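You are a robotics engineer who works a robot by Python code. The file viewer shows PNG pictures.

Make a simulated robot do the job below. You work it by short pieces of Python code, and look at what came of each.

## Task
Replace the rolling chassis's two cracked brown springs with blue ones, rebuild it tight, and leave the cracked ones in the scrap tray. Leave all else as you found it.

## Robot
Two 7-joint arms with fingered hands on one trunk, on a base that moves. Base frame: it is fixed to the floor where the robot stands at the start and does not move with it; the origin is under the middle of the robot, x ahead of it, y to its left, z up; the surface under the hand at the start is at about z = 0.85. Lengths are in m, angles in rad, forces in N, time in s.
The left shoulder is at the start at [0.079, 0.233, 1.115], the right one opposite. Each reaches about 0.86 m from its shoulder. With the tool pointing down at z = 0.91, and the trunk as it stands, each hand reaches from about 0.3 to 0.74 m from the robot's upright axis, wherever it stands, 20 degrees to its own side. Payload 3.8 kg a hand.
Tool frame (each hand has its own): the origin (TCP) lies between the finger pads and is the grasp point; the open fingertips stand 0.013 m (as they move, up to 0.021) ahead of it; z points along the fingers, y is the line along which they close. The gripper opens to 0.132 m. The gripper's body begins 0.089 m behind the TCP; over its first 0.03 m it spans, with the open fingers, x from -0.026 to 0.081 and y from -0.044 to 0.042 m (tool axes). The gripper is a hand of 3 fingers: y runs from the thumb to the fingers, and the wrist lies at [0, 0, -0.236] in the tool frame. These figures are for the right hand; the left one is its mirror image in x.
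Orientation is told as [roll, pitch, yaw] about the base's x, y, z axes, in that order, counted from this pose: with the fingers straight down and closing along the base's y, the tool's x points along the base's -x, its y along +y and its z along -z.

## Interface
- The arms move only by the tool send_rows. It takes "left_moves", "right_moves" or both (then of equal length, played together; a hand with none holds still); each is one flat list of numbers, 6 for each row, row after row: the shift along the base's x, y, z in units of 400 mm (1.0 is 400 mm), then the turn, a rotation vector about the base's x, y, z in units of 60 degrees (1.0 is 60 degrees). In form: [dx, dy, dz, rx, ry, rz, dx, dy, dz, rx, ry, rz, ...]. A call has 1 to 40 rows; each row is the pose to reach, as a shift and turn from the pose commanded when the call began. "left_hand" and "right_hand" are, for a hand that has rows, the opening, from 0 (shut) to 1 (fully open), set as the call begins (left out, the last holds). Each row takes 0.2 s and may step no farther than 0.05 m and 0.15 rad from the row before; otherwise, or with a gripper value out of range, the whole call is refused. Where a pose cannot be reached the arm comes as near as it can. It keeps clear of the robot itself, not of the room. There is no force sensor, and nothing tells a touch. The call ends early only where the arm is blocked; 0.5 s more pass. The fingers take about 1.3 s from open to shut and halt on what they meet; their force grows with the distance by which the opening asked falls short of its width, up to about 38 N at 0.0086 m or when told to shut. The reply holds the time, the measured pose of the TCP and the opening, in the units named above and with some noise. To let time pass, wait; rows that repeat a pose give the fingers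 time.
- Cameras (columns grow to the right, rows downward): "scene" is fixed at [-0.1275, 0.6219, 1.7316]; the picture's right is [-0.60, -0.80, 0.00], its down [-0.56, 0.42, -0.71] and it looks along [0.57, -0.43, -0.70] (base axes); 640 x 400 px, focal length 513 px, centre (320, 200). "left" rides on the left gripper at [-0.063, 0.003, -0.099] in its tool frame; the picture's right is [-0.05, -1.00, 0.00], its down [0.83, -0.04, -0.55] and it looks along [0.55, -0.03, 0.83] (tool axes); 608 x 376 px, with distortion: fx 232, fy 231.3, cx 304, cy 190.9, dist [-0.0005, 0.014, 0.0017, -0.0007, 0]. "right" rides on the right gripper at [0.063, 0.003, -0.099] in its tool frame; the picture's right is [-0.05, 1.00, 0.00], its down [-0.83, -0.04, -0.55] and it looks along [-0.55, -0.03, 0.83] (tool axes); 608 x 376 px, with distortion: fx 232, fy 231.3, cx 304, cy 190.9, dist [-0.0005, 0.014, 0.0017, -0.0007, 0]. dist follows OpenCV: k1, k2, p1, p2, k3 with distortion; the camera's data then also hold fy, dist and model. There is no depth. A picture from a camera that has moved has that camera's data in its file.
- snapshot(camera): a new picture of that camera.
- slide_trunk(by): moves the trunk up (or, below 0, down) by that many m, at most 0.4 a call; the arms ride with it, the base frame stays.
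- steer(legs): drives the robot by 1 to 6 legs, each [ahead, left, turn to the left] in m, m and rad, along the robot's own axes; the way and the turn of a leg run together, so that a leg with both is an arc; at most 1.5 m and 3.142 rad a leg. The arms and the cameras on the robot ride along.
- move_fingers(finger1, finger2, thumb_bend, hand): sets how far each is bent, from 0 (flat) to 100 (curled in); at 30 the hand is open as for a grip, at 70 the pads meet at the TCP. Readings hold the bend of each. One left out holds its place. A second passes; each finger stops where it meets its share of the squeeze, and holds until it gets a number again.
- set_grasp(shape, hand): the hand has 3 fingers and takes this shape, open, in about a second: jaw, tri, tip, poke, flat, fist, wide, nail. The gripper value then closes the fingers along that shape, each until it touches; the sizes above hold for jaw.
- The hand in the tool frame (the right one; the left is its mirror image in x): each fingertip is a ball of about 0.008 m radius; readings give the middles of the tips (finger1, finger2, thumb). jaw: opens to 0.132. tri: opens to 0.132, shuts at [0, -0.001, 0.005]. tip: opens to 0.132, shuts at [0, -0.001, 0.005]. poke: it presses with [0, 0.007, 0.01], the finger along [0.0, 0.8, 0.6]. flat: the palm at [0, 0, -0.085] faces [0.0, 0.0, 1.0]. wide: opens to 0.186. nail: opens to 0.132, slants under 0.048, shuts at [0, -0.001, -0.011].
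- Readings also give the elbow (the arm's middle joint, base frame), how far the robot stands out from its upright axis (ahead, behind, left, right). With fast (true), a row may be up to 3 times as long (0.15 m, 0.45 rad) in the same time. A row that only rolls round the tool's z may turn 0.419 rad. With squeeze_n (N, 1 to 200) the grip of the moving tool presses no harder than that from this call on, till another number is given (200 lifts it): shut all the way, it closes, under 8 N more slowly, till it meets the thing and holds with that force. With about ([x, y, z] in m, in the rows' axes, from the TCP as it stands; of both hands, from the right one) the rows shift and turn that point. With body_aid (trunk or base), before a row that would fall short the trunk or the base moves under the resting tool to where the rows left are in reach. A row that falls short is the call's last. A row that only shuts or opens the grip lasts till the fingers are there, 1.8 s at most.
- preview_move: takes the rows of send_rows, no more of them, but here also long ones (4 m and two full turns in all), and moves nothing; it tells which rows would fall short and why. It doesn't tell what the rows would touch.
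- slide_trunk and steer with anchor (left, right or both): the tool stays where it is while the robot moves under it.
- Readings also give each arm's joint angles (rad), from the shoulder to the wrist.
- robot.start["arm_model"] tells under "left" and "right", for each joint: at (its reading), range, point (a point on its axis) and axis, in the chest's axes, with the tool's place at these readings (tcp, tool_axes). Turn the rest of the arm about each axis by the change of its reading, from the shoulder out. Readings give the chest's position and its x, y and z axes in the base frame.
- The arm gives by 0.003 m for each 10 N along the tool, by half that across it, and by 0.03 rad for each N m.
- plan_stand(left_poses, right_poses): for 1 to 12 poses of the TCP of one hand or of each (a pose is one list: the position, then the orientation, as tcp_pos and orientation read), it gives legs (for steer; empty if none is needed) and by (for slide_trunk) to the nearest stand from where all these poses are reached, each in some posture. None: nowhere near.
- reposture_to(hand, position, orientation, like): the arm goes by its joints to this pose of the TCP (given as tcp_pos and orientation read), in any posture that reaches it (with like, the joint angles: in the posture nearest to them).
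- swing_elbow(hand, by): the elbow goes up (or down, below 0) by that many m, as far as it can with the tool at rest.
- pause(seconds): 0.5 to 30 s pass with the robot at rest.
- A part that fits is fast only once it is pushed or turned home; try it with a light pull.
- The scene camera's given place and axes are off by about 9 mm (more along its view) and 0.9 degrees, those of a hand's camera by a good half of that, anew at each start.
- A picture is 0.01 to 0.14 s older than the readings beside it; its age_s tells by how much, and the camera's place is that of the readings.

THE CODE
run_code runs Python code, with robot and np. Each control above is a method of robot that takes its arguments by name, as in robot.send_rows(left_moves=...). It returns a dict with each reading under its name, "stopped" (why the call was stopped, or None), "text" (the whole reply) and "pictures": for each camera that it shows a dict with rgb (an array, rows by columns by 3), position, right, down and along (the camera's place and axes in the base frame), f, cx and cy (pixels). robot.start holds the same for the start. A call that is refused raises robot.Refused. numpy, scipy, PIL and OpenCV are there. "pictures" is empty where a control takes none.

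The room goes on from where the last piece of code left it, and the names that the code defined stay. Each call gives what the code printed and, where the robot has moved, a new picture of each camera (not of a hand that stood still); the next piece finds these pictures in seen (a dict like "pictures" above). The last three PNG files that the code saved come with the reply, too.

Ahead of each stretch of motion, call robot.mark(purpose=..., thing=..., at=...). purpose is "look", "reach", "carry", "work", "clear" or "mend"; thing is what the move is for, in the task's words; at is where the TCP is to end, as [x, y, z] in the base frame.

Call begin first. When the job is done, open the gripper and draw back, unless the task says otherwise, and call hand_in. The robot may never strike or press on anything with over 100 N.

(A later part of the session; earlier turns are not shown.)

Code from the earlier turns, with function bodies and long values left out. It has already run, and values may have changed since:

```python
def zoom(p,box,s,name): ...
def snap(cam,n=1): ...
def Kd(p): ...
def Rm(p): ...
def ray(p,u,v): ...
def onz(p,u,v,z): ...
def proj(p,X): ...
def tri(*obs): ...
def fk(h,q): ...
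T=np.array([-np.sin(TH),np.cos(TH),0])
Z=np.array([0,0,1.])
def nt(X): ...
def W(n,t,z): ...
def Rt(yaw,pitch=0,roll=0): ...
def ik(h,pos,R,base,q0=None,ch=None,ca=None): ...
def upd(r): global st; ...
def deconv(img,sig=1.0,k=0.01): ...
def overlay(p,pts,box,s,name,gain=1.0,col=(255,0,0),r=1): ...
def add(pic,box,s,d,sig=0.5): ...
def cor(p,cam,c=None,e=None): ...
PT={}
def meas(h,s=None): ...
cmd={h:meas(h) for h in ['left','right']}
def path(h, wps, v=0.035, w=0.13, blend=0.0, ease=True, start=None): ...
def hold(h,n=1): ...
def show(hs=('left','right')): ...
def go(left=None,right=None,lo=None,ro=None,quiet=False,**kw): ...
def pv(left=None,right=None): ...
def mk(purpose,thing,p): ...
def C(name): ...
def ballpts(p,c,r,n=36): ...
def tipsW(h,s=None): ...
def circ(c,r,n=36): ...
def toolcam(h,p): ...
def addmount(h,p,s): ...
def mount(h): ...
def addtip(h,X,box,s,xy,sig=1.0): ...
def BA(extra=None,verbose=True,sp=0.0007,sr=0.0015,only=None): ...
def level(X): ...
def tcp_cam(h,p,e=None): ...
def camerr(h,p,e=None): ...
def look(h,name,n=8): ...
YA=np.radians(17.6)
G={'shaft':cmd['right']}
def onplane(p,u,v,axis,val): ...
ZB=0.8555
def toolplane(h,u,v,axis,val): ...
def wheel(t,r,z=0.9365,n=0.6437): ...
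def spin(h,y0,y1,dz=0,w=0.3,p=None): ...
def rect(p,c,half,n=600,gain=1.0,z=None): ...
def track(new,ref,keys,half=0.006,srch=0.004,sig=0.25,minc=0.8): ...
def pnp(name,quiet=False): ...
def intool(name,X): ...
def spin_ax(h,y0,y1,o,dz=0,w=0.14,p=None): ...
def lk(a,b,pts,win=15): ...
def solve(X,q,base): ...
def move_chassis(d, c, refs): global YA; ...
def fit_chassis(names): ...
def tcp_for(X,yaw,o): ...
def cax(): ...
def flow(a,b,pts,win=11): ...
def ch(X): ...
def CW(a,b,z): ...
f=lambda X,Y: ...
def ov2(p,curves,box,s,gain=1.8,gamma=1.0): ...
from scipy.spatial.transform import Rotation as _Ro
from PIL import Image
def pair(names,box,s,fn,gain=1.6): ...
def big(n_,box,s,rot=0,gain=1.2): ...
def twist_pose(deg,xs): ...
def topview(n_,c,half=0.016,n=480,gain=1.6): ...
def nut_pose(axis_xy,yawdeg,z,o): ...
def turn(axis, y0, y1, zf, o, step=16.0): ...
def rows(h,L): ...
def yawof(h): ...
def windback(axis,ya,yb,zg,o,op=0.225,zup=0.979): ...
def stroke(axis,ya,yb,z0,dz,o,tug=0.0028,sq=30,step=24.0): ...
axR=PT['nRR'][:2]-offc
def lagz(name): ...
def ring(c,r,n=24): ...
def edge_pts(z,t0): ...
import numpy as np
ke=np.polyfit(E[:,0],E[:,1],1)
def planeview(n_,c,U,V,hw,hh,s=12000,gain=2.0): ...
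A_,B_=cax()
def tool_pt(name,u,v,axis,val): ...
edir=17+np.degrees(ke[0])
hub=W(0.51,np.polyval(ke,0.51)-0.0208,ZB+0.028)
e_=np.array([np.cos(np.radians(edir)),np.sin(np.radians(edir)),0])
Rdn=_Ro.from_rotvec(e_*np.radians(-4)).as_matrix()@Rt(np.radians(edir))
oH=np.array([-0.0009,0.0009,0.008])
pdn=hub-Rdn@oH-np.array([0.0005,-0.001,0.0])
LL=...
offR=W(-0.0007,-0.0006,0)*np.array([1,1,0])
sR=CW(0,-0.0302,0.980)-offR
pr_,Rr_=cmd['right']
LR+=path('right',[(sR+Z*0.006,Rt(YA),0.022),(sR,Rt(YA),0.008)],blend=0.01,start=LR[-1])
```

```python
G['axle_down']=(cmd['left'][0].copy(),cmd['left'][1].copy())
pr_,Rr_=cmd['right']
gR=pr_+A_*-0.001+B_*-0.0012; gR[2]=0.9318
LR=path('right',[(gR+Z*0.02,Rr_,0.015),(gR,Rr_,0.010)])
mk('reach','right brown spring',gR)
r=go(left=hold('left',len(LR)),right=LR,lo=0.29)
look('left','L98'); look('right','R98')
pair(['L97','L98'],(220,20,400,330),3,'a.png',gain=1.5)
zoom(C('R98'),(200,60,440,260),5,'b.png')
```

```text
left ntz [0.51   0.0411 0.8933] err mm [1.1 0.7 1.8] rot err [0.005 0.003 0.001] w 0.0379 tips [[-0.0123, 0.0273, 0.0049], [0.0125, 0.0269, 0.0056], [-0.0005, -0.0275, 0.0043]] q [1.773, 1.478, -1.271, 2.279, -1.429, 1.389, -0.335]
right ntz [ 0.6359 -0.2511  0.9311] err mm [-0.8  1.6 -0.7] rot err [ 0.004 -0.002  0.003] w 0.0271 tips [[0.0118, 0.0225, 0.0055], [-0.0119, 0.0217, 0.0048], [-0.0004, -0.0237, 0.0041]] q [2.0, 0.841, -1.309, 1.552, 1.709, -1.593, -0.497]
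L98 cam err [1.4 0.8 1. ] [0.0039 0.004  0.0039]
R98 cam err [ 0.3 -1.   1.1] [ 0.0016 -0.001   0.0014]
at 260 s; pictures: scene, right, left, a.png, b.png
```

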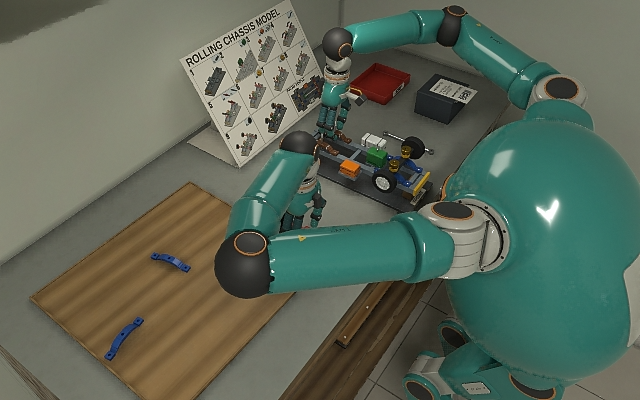

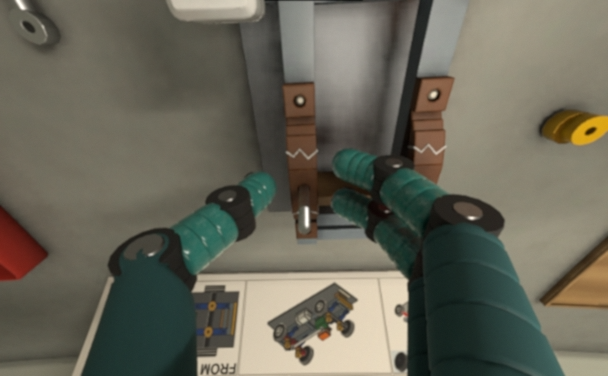

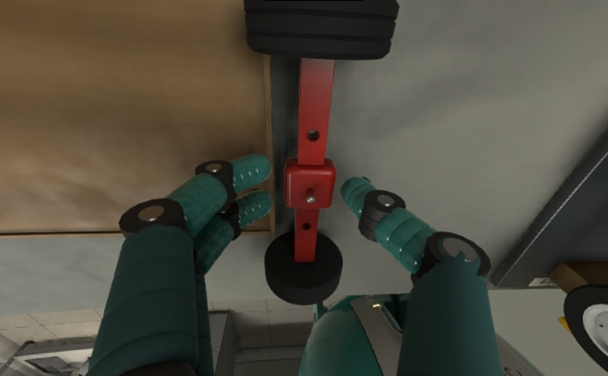

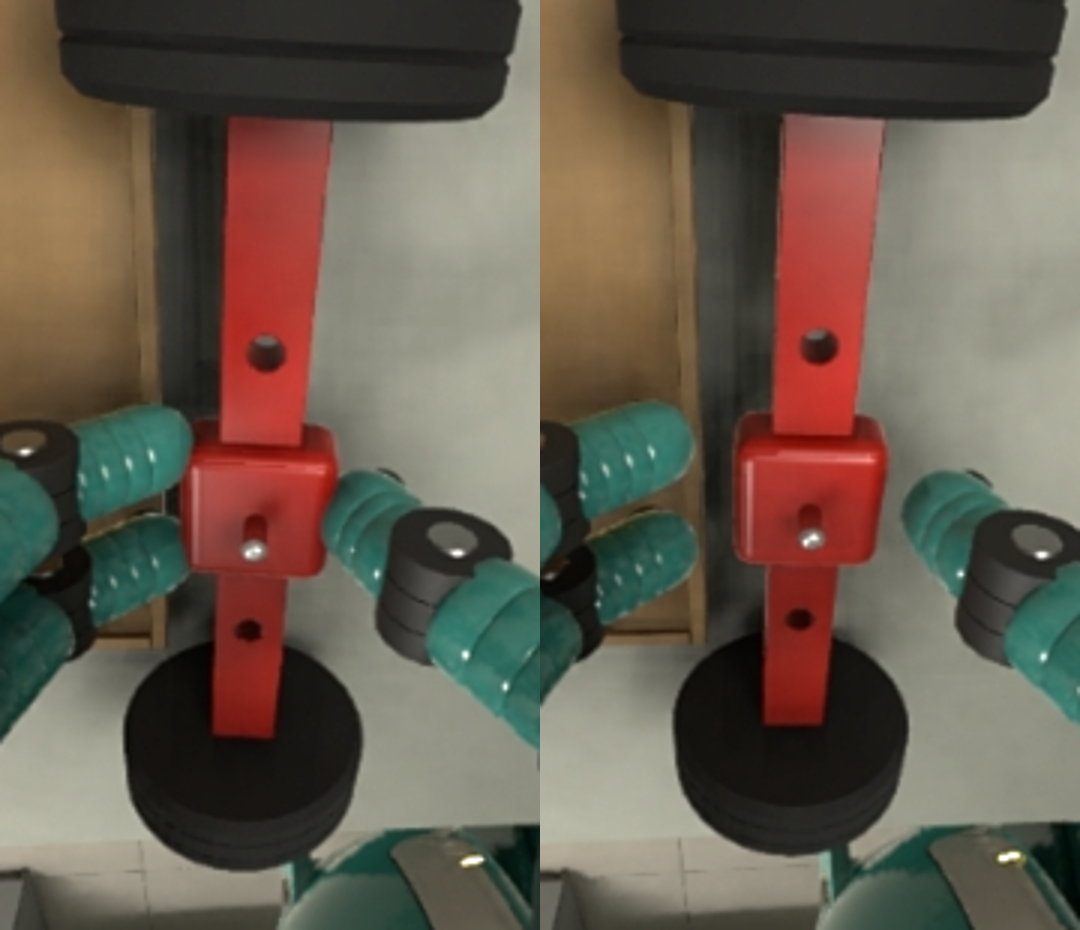

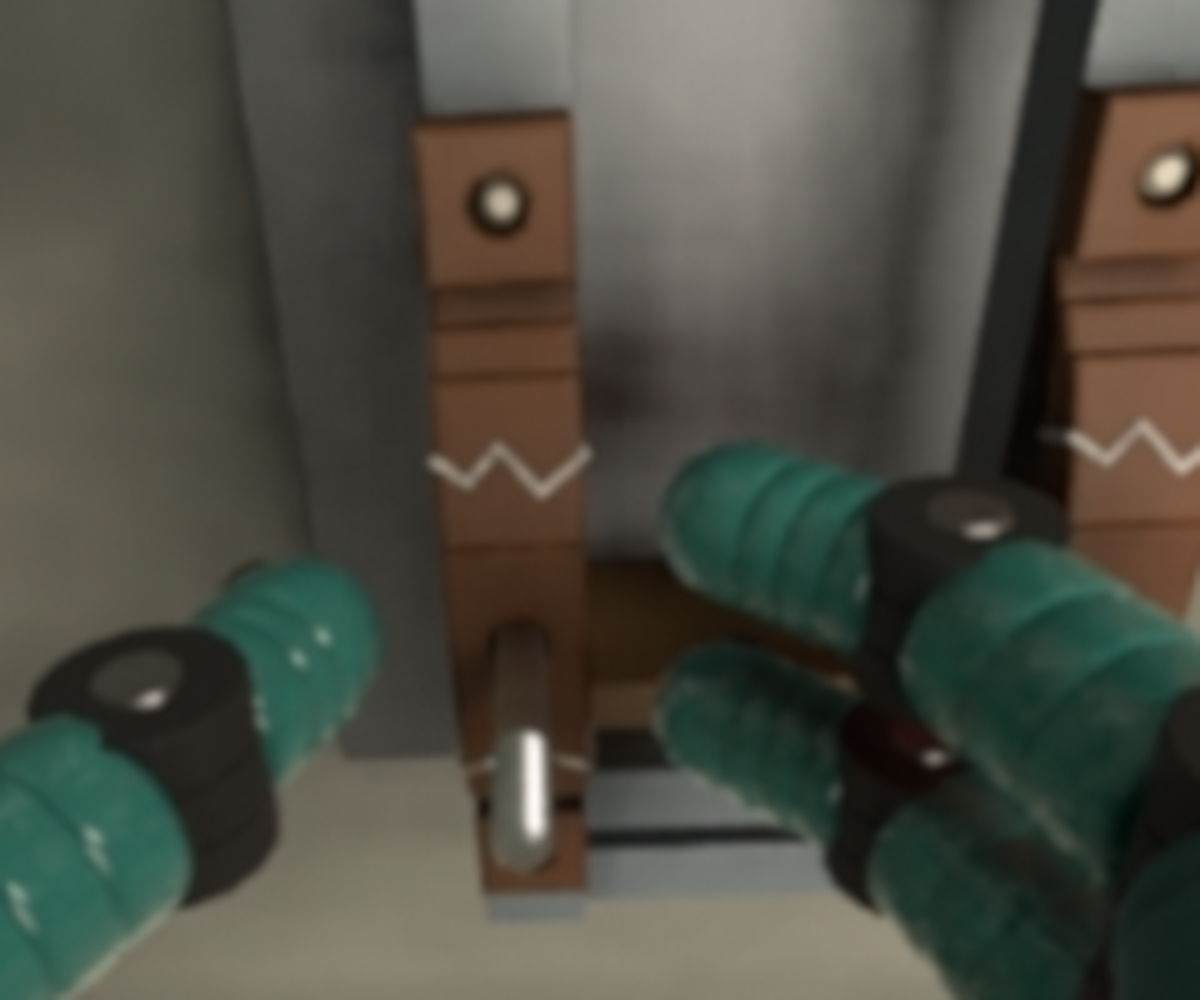

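```python
mk('carry','right brown spring',gR+Z*0.005)
r=go(right=hold('right',3),ro=0.02,squeeze_n=25)
look('right','R99')
r=go(right=[(gR+Z*0.002,Rr_),(gR+Z*0.005,Rr_)])
look('right','R100'); look('left','L99')
pair(['R99','R100'],(250,60,370,260),5,'b.png',gain=1.2)
pair(['L98','L99'],(220,20,400,330),3,'a.png',gain=1.5)
```

```text
right ntz [ 0.6368 -0.2505  0.931 ] err mm [ 0.1  2.1 -0.8] rot err [0.002 0.    0.003] w 0.0083 tips [[0.0123, 0.0128, 0.0054], [-0.012, 0.0129, 0.005], [-0.0001, -0.0117, 0.0041]] q [2.0, 0.841, -1.309, 1.553, 1.707, -1.593, -0.497]
R99 cam err [ 1.2 -1.  -0.9] [0.0005 0.0012 0.0029]
right ntz [ 0.6355 -0.2536  0.9374] err mm [-1.2 -0.9  0.6] rot err [0.004 0.    0.003] w 0.0083 tips [[0.0123, 0.0128, 0.0054], [-0.012, 0.0129, 0.005], [-0.0001, -0.0117, 0.0041]] q [2.007, 0.843, -1.304, 1.55, 1.714, -1.604, -0.499]
R100 cam err [ 0.3 -0.6  0.4] [0.0004 0.0006 0.0029]
L99 cam err [ 1.   1.4 -0.8] [0.0047 0.0033 0.0043]
at 262 s; pictures: scene, right, b.png, a.png
```

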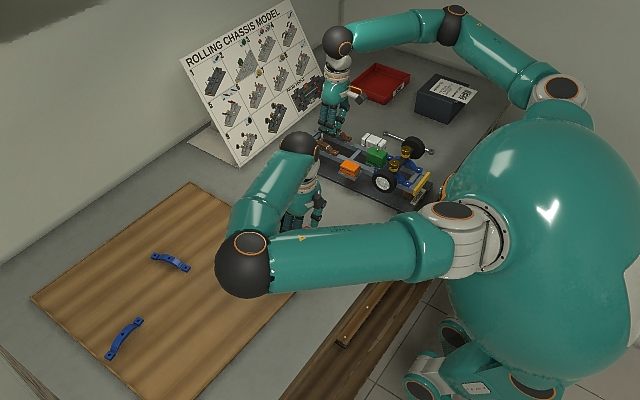

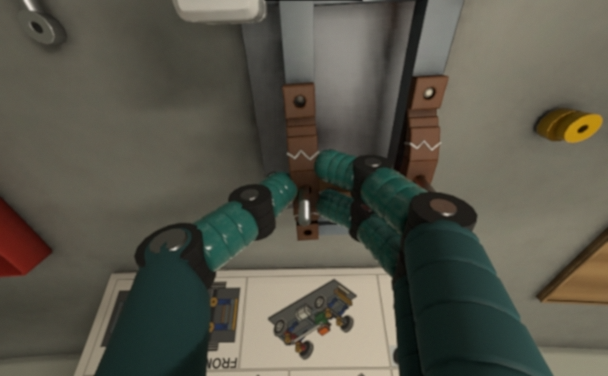

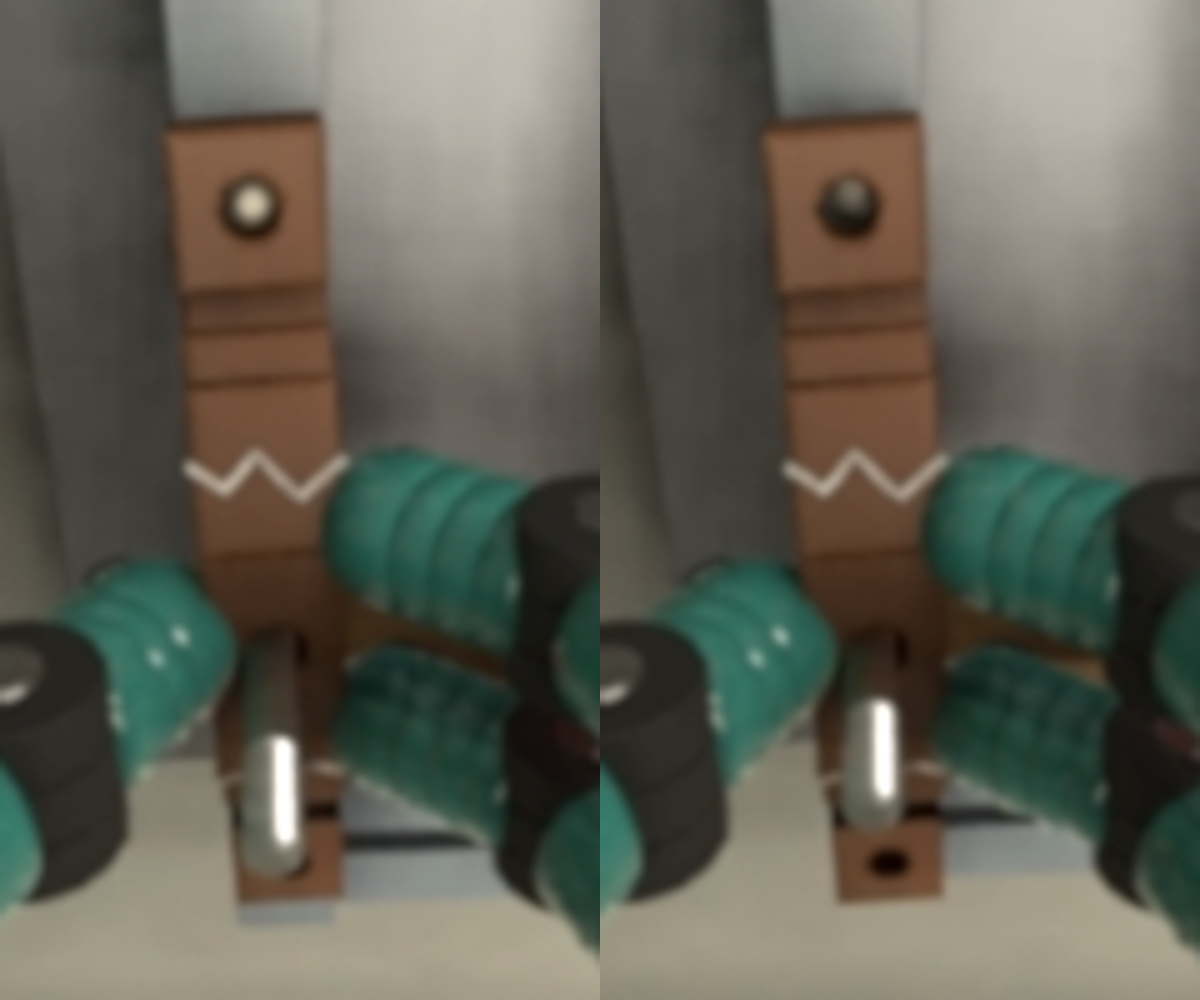

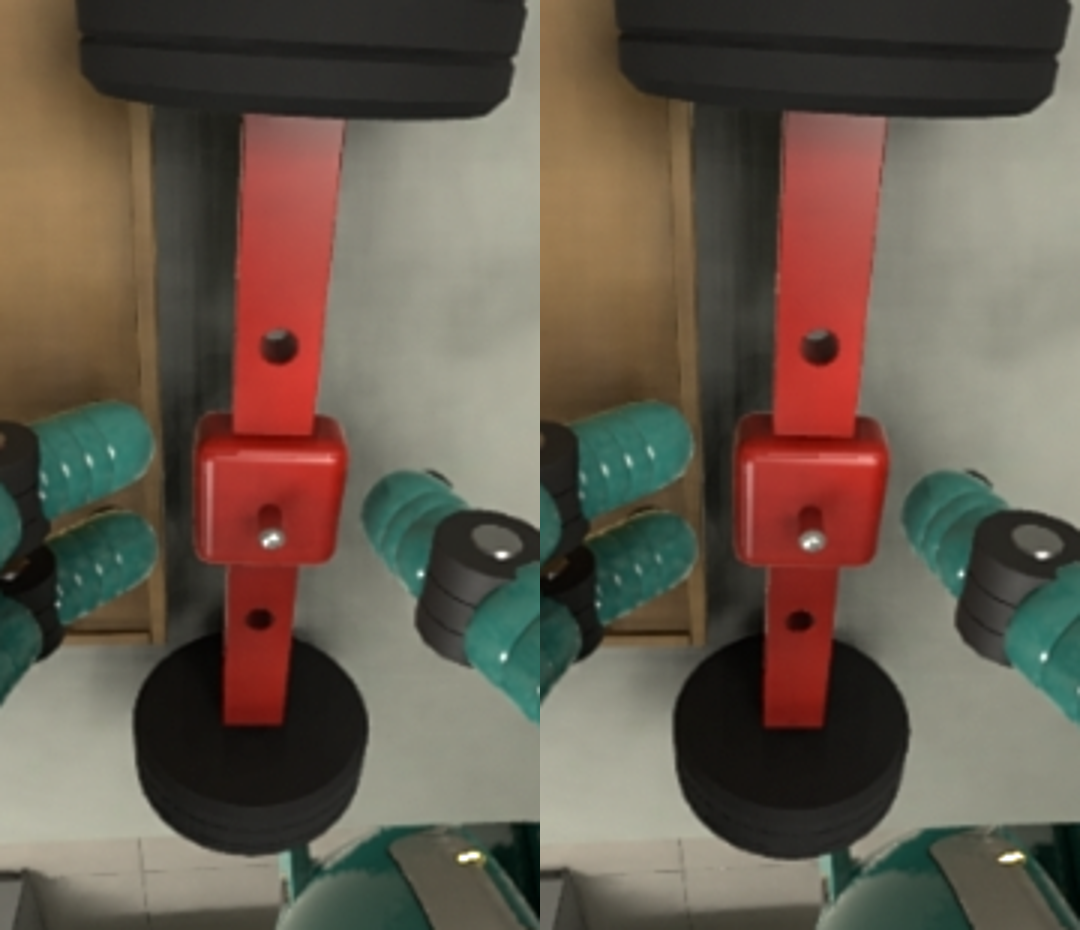

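```python
zoom(C('L93'),(270,285,390,376),8,'a.png')
zoom(C('R7'),(0,20,220,250),4,'b.png')
ps=snap('scene',12); zoom(ps,(90,235,210,375),7,'c.png')
```

```text
at 262 s; pictures: a.png, b.png, c.png
```

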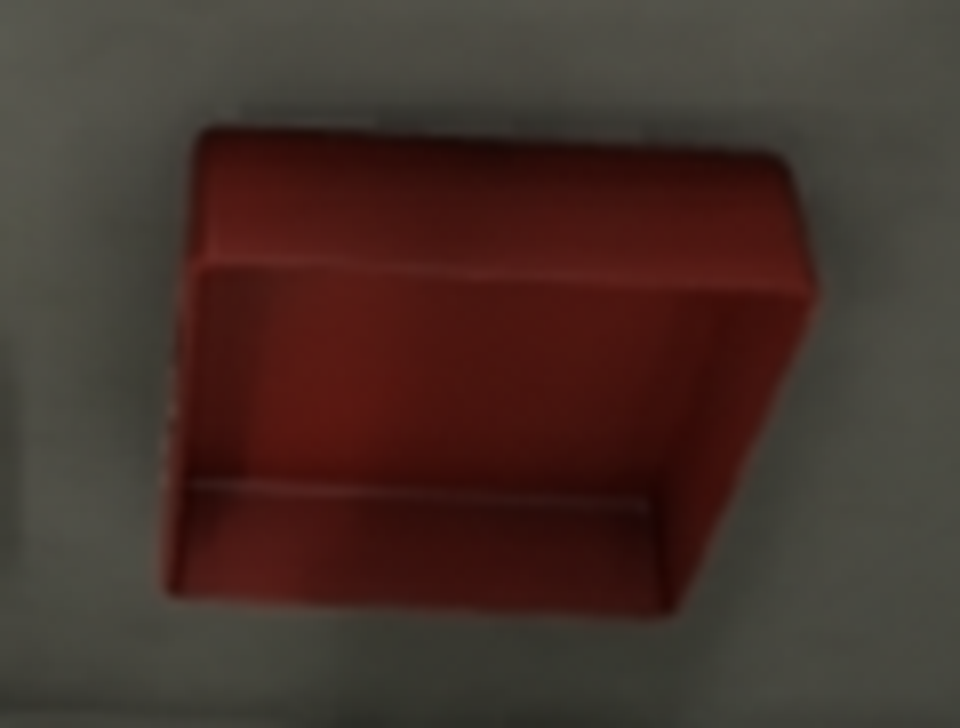

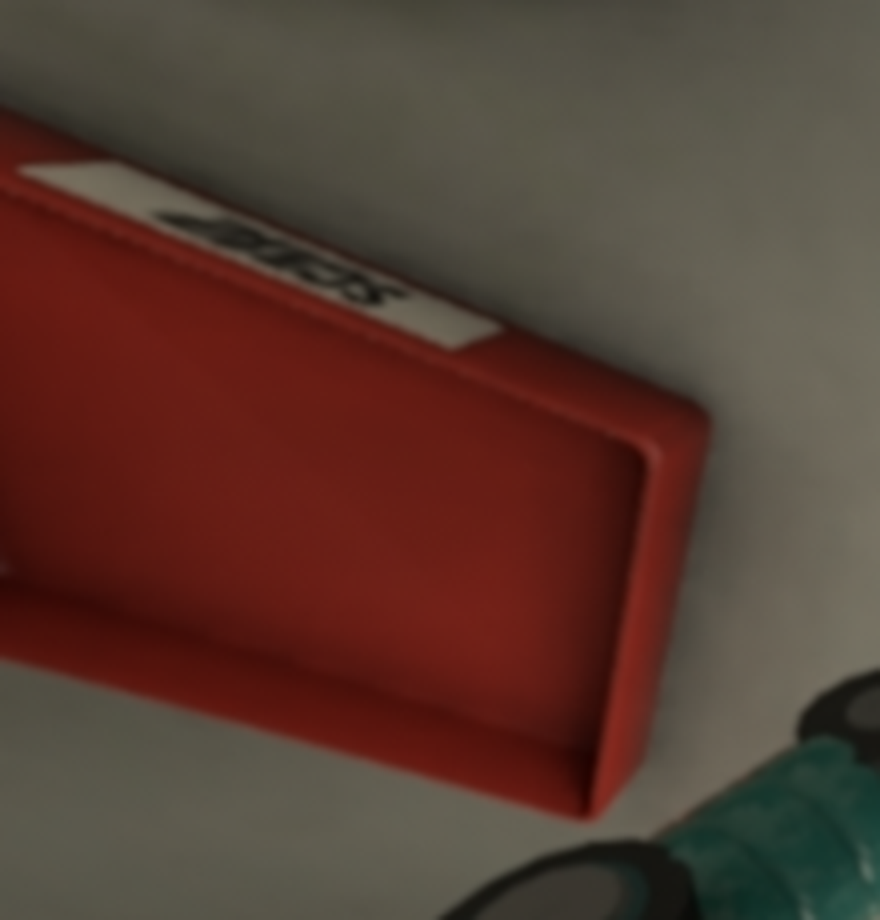

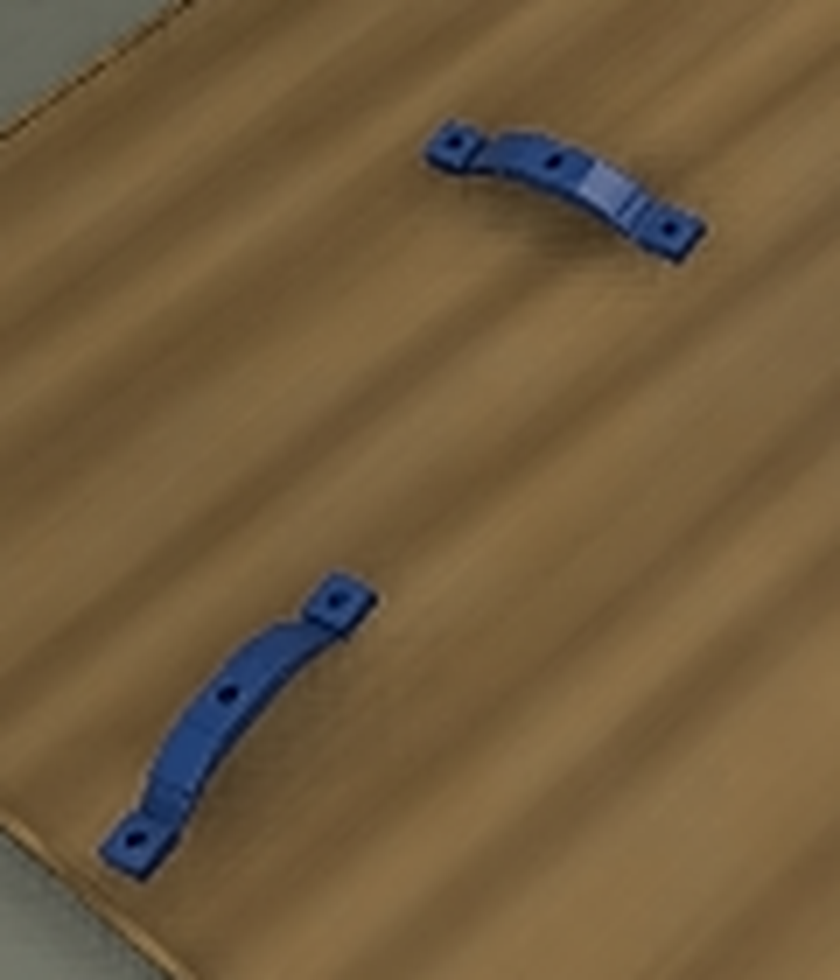

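```python
def px(box,s,X,Y): return (box[0]+X/s-0.5, box[1]+Y/s-0.5)
p=C('L93'); bx=(270,285)
b1=onz(p,*px(bx,8,200,130),ZB); b2=onz(p,*px(bx,8,785,155),ZB); print('bottom',np.round(nt(b1),3),np.round(nt(b2),3))
for z in (0.878,0.885,0.89):
    print(z,[tuple(np.round(nt(onz(p,*px(bx,8,*q),z))[:2],3)) for q in ((195,262),(820,293),(678,615),(165,597))])
q=C('R7')
for z in (0.878,0.885,0.89):
    print(z,[tuple(np.round(nt(onz(q,*px((0,20),4,*k),z))[:2],3)) for k in ((662,450),(592,822))])
sc=C('S1'); print(sc.keys() if False else '')
def scpt(X,Y,z): return nt(onz(ps,*px((90,235),7,X,Y),z))
print('blue1',np.round([scpt(455,143,0.8665),scpt(554,161,0.878),scpt(670,230,0.8665)],4))
print('blue2',np.round([scpt(336,601,0.8665),scpt(228,694,0.878),scpt(135,840,0.8665)],4))
print('ref spacers',np.round(nt(onz(ps,292,190,0.8768)),4),np.round(nt(onz(ps,275,204,0.8768)),4))
zoom(ps,(260,175,310,220),14,'c.png')
```

```text
bottom [ 0.641 -0.525  0.856] [ 0.765 -0.523  0.856]
0.878 [(np.float64(0.641), np.float64(-0.535)), (np.float64(0.77), np.float64(-0.534)), (np.float64(0.771), np.float64(-0.69)), (np.float64(0.642), np.float64(-0.693))]
0.885 [(np.float64(0.641), np.float64(-0.521)), (np.float64(0.765), np.float64(-0.521)), (np.float64(0.766), np.float64(-0.671)), (np.float64(0.642), np.float64(-0.674))]
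0.89 [(np.float64(0.641), np.float64(-0.512)), (np.float64(0.762), np.float64(-0.511)), (np.float64(0.763), np.float64(-0.658)), (np.float64(0.642), np.float64(-0.661))]
0.878 [(np.float64(0.646), np.float64(-0.531)), (np.float64(0.775), np.float64(-0.531))]
0.885 [(np.float64(0.642), np.float64(-0.528)), (np.float64(0.766), np.float64(-0.529))]
0.89 [(np.float64(0.639), np.float64(-0.526)), (np.float64(0.76), np.float64(-0.527))]

blue1 [[0.7689 0.2738 0.8665]
 [0.7297 0.2654 0.878 ]
 [0.6901 0.2579 0.8665]]
blue2 [[0.6685 0.4026 0.8665]
 [0.6608 0.4416 0.878 ]
 [0.6534 0.4813 0.8665]]
ref spacers [ 0.6494 -0.0546  0.8768] [0.6518 0.0067 0.8768]
at 262 s; pictures: c.png
```

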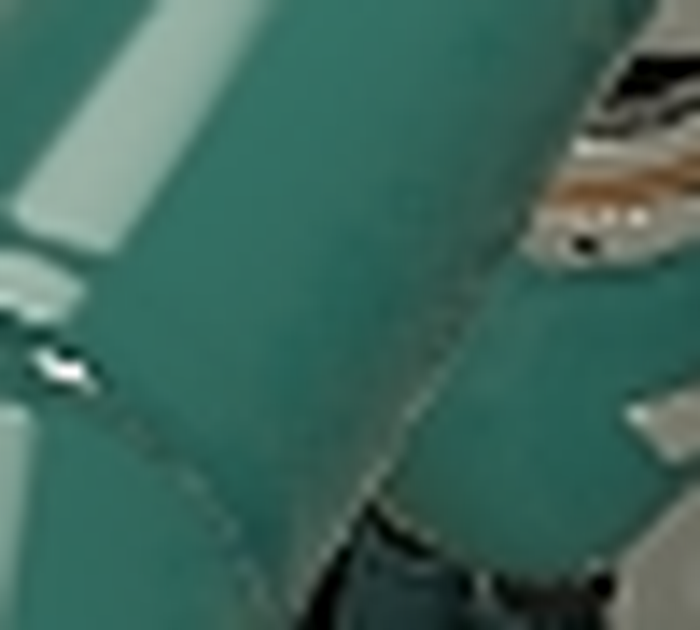

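```python
pr_,Rr_=cmd['right']; pl_,Rl_=cmd['left']
Rtr=Rt(np.radians(17))
tr1=W(0.702,-0.620,0.879)
LR=path('right',[(pr_+Z*0.042,Rr_,0.012),(pr_+Z*0.056+T*-0.02,Rr_,0.025),(W(0.70,-0.585,0.965),Rtr,0.045),(tr1+Z*0.025,Rtr,0.03),(tr1,Rtr,0.012)],blend=0.02)
h1=W(0.708,0.261,0.925); Rb1=Rt(np.radians(28.4))
up=Rl_@np.array([0,0,-1.0])
LL=path('left',[(pl_+up*0.025,Rl_,0.012),(pl_+up*0.06+T*0.02,Rt(np.radians(17)),0.025),(h1+Z*0.02,Rb1,0.035),(h1,Rb1,0.015)],blend=0.025)
print(len(LL),len(LR)); pv(LL,LR)
```

```text
14 17
17 every row is in reach
left fingertips at the last pose, as now bent (base frame): [[0.599, 0.486, 0.92], [0.578, 0.474, 0.92], [0.615, 0.432, 0.921]]
right fingertips at the last pose, as now bent (base frame): [[0.837, -0.379, 0.874], [0.86, -0.372, 0.874], [0.855, -0.399, 0.875]]
at 262 s; pictures: scene
```

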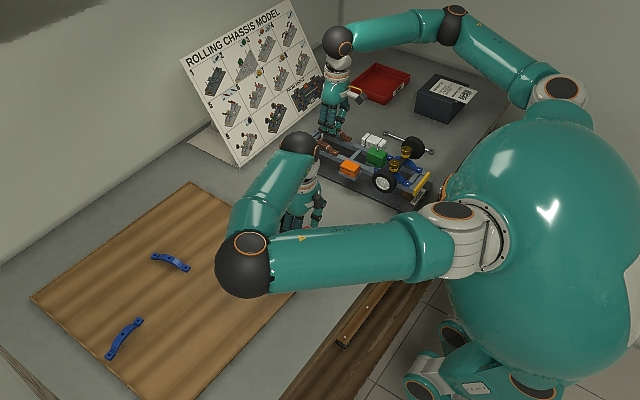

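```python
mk('carry','right brown spring',tr1)
r=go(left=LL,right=LR)
look('left','L100'); look('right','R101')
zoom(C('L100'),(230,40,380,230),5,'a.png')
```

```text
left ntz [0.7099 0.261  0.9246] err mm [ 1.9  0.  -0.4] rot err [-0.001 -0.004 -0.004] w 0.038 tips [[-0.0123, 0.0273, 0.0049], [0.0125, 0.0269, 0.0056], [-0.0005, -0.0275, 0.0043]] q [1.778, 1.388, -1.295, 1.196, -1.422, 1.58, -1.107]
right ntz [ 0.6999 -0.6221  0.8808] err mm [-2.1 -2.1  1.8] rot err [ 0.    -0.001  0.001] w 0.0083 tips [[0.0123, 0.0128, 0.0054], [-0.012, 0.0129, 0.005], [-0.0001, -0.0117, 0.0041]] q [1.723, 1.236, -1.279, 1.009, 1.672, -1.529, -1.456]
L100 cam err [ 1.  -0.   0.5] [ 0.0008 -0.0036 -0.0008]
R101 cam err [-2.3 -2.2  1.8] [-0.0025  0.0006  0.0007]
at 266 s; pictures: scene, right, left, a.png
```

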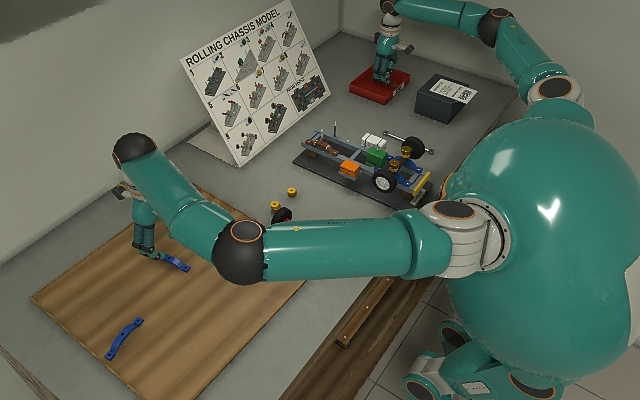

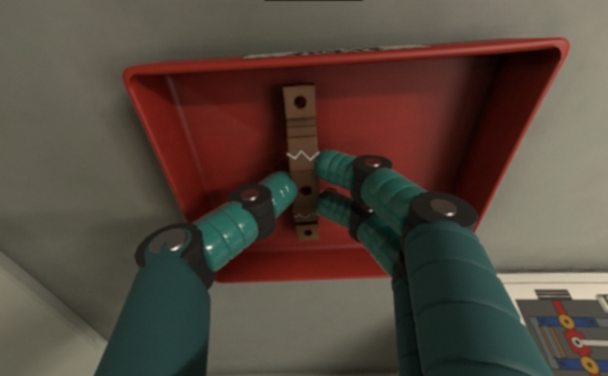

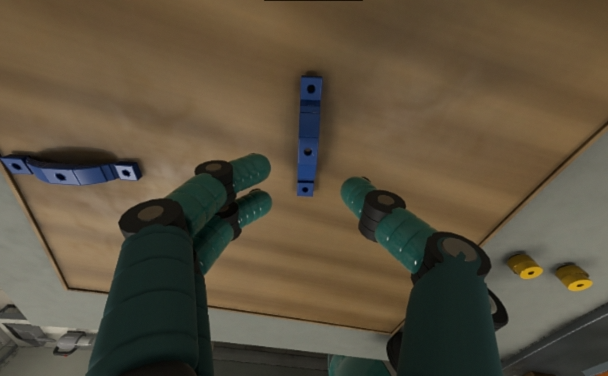

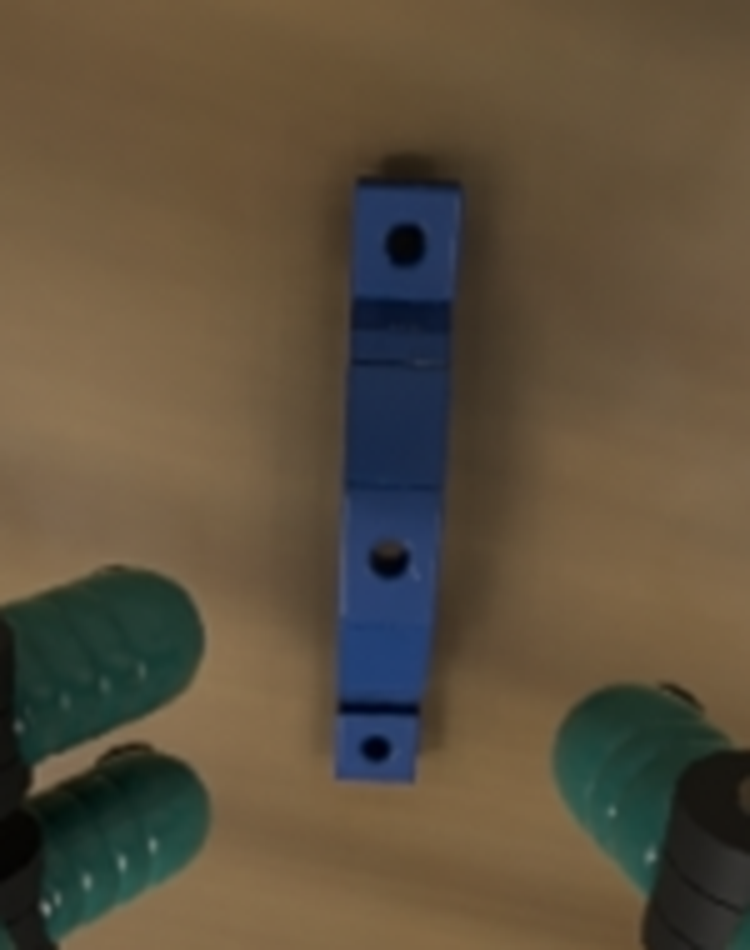

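```python
from scipy.optimize import least_squares
def darkc(name,u,v,r=4.0):
    a=np.asarray(C(name)['rgb'],float).sum(2); u0,v0=int(round(u)),int(round(v)); R_=int(r)+1
    for _ in range(3):
        U,V=np.meshgrid(np.arange(u0-R_,u0+R_+1),np.arange(v0-R_,v0+R_+1)); w=a[V,U]
        m=np.hypot(U-u,V-v)<=r; ring_=(np.hypot(U-u,V-v)>r-1.2)&m
        bg=np.median(w[ring_]); ww=np.clip(bg-w,0,None)*m; u,v=(ww*U).sum()/ww.sum(),(ww*V).sum()/ww.sum(); u0,v0=int(round(u)),int(round(v))
    return u,v
def fit_spring(name,uvs,x0,dz=None):
    p=C(name)
    def pts(x):
        d=np.array([np.cos(x[3]),np.sin(x[3]),0]); c=np.array(x[:3]); h=x[4] if dz is None else dz
        return np.array([c+d*0.04-Z*h,c,c-d*0.04-Z*h])
    s=least_squares(lambda x:(np.array(proj(p,pts(x))).reshape(-1,2)-np.array(uvs)).ravel(),x0,x_scale=[1e-3,1e-3,1e-3,1e-2,1e-3])
    return s.x,np.round(s.fun,2)
bx=(230,40)
uvs=[px(bx,5,405.5,245),px(bx,5,389.5,559),px(bx,5,376,748)]
for dz in (None,0.0115):
    x,res=fit_spring('L100',uvs,[*W(0.708,0.261,0.878),np.radians(28.4),0.0115],dz); print(np.round(nt(x[:3]),4),np.degrees(x[3]),x[4],res,np.round(intool('L100',x[:3])*1e3,1))
blue1=x.copy()
zoom(C('L100'),(0,140,150,200),8,'a.png')
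```

```text
[0.7109 0.2602 0.876 ] 28.32581651048107 0.011131791640751737 [ 0.02 -0.   -0.04  0.    0.02 -0.  ] [-1.5 -1.2 49.6]
[0.7109 0.2602 0.8762] 28.32394087305637 0.0115 [ 0.02 -0.04 -0.03  0.13  0.02 -0.1 ] [-1.5 -1.2 49.3]
at 266 s; pictures: a.png
```

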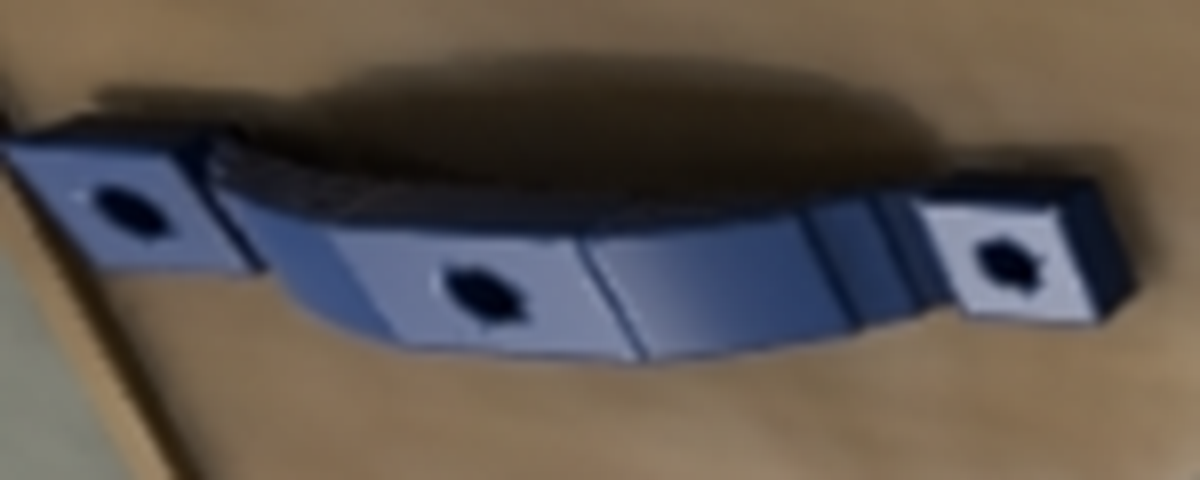

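```python
bx=(0,140)
x,res=fit_spring('L100',[px(bx,8,130,212),px(bx,8,487,293),px(bx,8,1008,265)],[*W(0.639,0.434,0.876),np.radians(118),0.0112],0.0112); blue2=x.copy(); print(np.round(nt(x[:3]),4),np.degrees(x[3]),res)
pr_,Rr_=cmd['right']; pl_,Rl_=cmd['left']
gB=pl_+Rl_@np.array([-0.0008,-0.0015,0]); gB[2]=0.8762; Rb1=Rt(blue1[3]+0.002)
LL=path('left',[(gB+Z*0.02,Rb1,0.012),(gB,Rb1,0.008)])
gL=gR+B_*0.060; hL=gL.copy(); hL[2]=0.98
LR=[(pr_,Rr_),(pr_+Z*0.004,Rr_)]
LR+=path('right',[(pr_+Z*0.055,Rr_,0.025),(W(0.68,-0.52,0.99),Rt(YA),0.045),(hL+Z*0.01,Rt(YA),0.045),(hL,Rt(YA),0.012)],blend=0.02,start=LR[-1])
mk('reach','left brown spring',hL)
r=go(left=LL,right=LR,lo=0.23,ro=0.21)
look('left','L101'); look('right','R102')
print(np.round(intool('R102',CW(0,0.0298,0.961))*1e3,1))
Image.fromarray(np.hstack([topview('R102',CW(-0.04,0.0299,0.9183)),topview('R102',CW(0,0.0298,0.961)),topview('R102',CW(-0.04,-0.0302,0.9183))])).save('b.png')
zoom(C('L101'),(230,60,380,260),5,'a.png')
```

```text
[0.6452 0.4362 0.8768] 117.01162839033441 [ 0.3  -0.22 -0.46  0.27  0.18 -0.06]
left ntz [0.7096 0.2601 0.8765] err mm [0.6 0.4 0.3] rot err [-0.001 -0.004 -0.004] w 0.0302 tips [[-0.0112, 0.0213, 0.0054], [0.0121, 0.0229, 0.0054], [-0.0009, -0.0252, 0.0035]] q [1.707, 1.377, -1.307, 1.225, -1.431, 1.484, -1.089]
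right ntz [ 0.6334 -0.193   0.9817] err mm [-1.3 -0.3  1.7] rot err [ 0.001 -0.003  0.003] w 0.0259 tips [[0.0116, 0.0221, 0.006], [-0.0123, 0.0222, 0.0048], [-0.0006, -0.0226, 0.0037]] q [2.115, 0.695, -1.271, 1.417, 1.758, -1.681, -0.449]
L101 cam err [ 0.6 -0.4 -0.2] [ 0.001  -0.003  -0.0025]
R102 cam err [-0.6 -1.1  1.3] [ 0.0025 -0.0018  0.0013]
[-0.9  1.6 20.3]
at 270 s; pictures: scene, right, left, b.png, a.png
```

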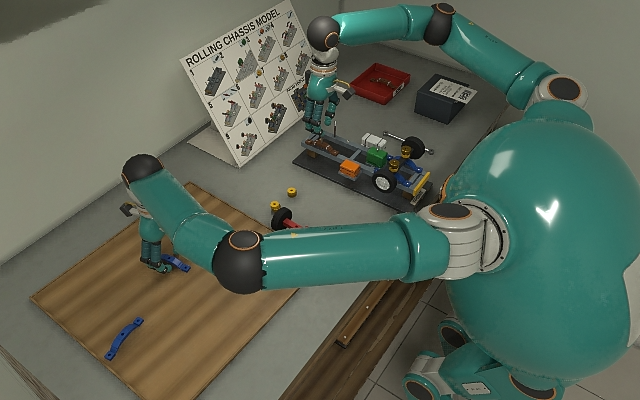

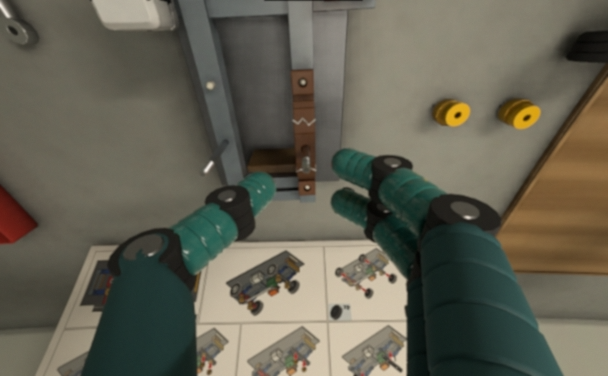

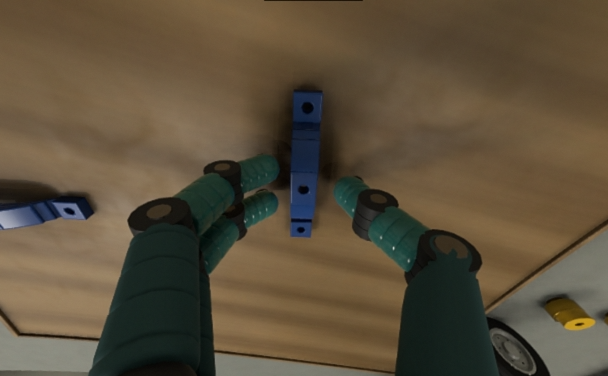

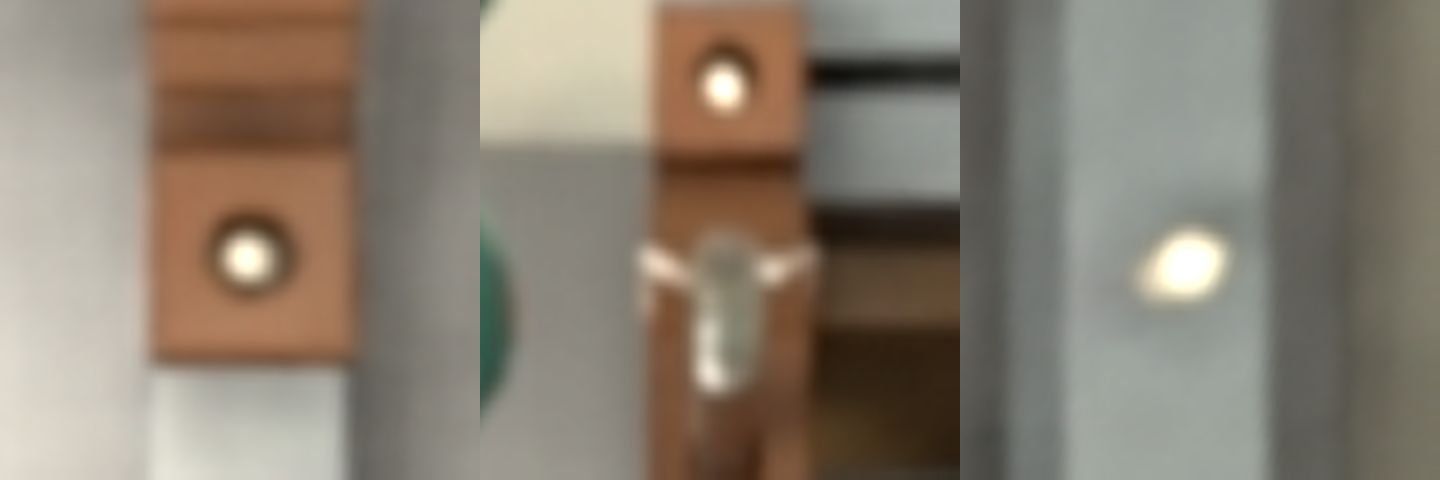

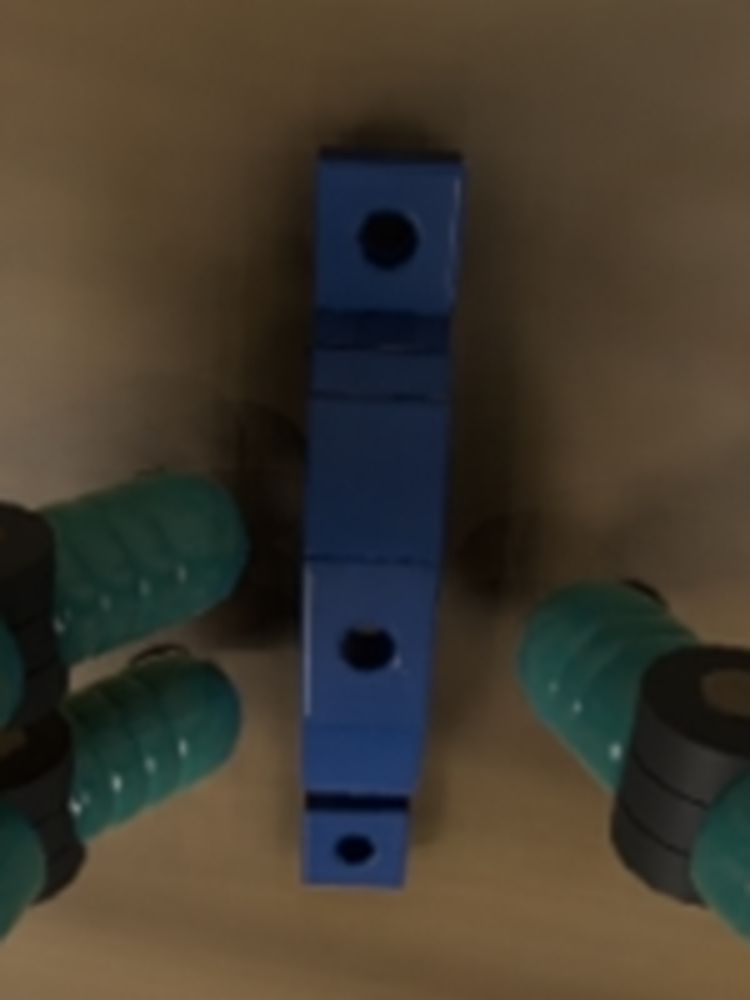

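```python
bx=(230,60)
x,res=fit_spring('L101',[px(bx,5,388,239),px(bx,5,367,648),px(bx,5,354.5,849)],blue1,0.0112); print(np.round(intool('L101',x[:3])*1e3,1),np.degrees(x[3]),res)
pr_,Rr_=cmd['right']
gL=pr_+B_*0.0008; gL[2]=0.9313
LR=path('right',[(gL+Z*0.02,Rr_,0.015),(gL,Rr_,0.010)])
mk('reach','left brown spring',gL)
r=go(left=hold('left',len(LR)),right=LR,lo=0.02,squeeze_n=22)
look('left','L102'); look('right','R103')
zoom(C('L102'),(230,60,380,260),5,'a.png')
```

```text
[-2.   1.5 -0.2] 28.158832303635155 [-0.02 -0.01  0.05  0.02 -0.03 -0.02]
left ntz [0.7097 0.2601 0.8762] err mm [0.7 0.4 0. ] rot err [-0.001 -0.004 -0.004] w 0.011 tips [[-0.0118, 0.0144, 0.0048], [0.0115, 0.0127, 0.0049], [-0.0014, -0.0129, 0.005]] q [1.7, 1.372, -1.311, 1.22, -1.431, 1.478, -1.091]
right ntz [ 0.6354 -0.1923  0.9304] err mm [ 0.6 -0.4 -0.9] rot err [ 0.003 -0.001  0.003] w 0.0259 tips [[0.0116, 0.0221, 0.006], [-0.0123, 0.0222, 0.0048], [-0.0006, -0.0226, 0.0037]] q [2.037, 0.681, -1.312, 1.454, 1.7, -1.597, -0.433]
L102 cam err [ 0.6 -0.5 -0.4] [ 0.0009 -0.0023 -0.0029]
R103 cam err [ 0.7 -0.2 -0.8] [ 0.0021 -0.0004  0.0014]
at 271 s; pictures: scene, right, left, a.png
```

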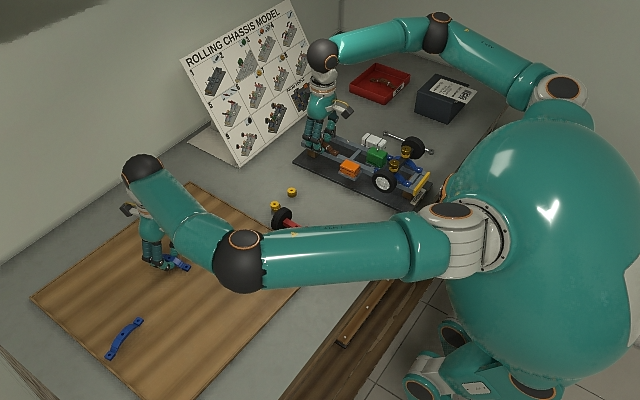

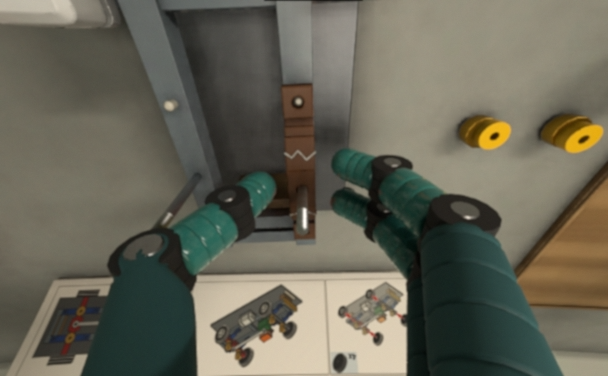

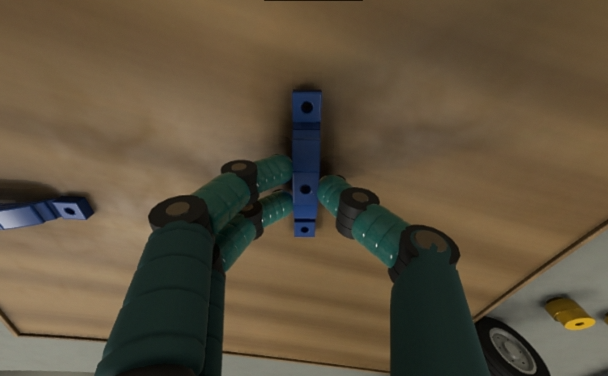

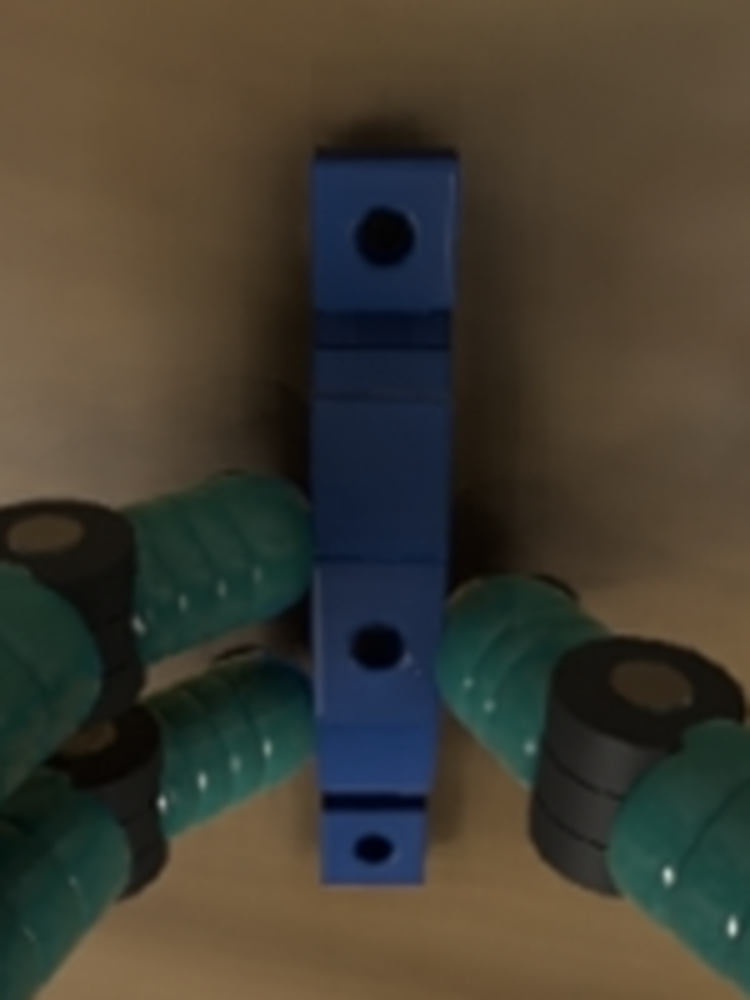

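```python
pr_,Rr_=cmd['right']; pl_,Rl_=cmd['left']
tr2=W(0.704,-0.574,0.8785)
LR=[(pr_,Rr_)]*3+[(pr_+Z*0.004,Rr_)]
LR+=path('right',[(pr_+Z*0.05,Rr_,0.012),(pr_+Z*0.062+T*-0.025,Rr_,0.025),(W(0.70,-0.54,0.975),Rtr,0.045),(tr2+Z*0.025,Rtr,0.03),(tr2,Rtr,0.012)],blend=0.02,start=LR[-1])
Rh=Rt(YA-np.radians(1.2))
hB=np.append(axR,0.988)-Rh@np.array([-0.0025,0.0005,0])
LL=[(pl_+Z*0.004,Rl_)]
LL+=path('left',[(pl_+Z*0.04,Rl_,0.014),(W(0.68,0.14,0.985),Rt(np.radians(24)),0.03),(hB+Z*0.006+T*0.02,Rh,0.035),(hB,Rh,0.012)],blend=0.03,start=LL[-1])
print(len(LL),len(LR))
print([round(np.linalg.norm(LL[min(i,len(LL)-1)][0]-LR[min(i,len(LR)-1)][0]),2) for i in range(max(len(LL),len(LR)))])
pv(LL,LR)
```

```text
21 22
[np.float64(0.46), np.float64(0.46), np.float64(0.46), np.float64(0.45), np.float64(0.42), np.float64(0.4), np.float64(0.37), np.float64(0.34), np.float64(0.33), np.float64(0.33), np.float64(0.34), np.float64(0.35), np.float64(0.36), np.float64(0.36), np.float64(0.37), np.float64(0.38), np.float64(0.39), np.float64(0.37), np.float64(0.35), np.float64(0.35), np.float64(0.34), np.float64(0.35)]
22 every row is in reach
left fingertips at the last pose, as now bent (base frame): [[0.688, -0.039, 0.983], [0.665, -0.047, 0.983], [0.684, -0.068, 0.984]]
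right fingertips at the last pose, as now bent (base frame): [[0.822, -0.326, 0.873], [0.845, -0.319, 0.874], [0.847, -0.365, 0.875]]
at 271 s; pictures: scene
```

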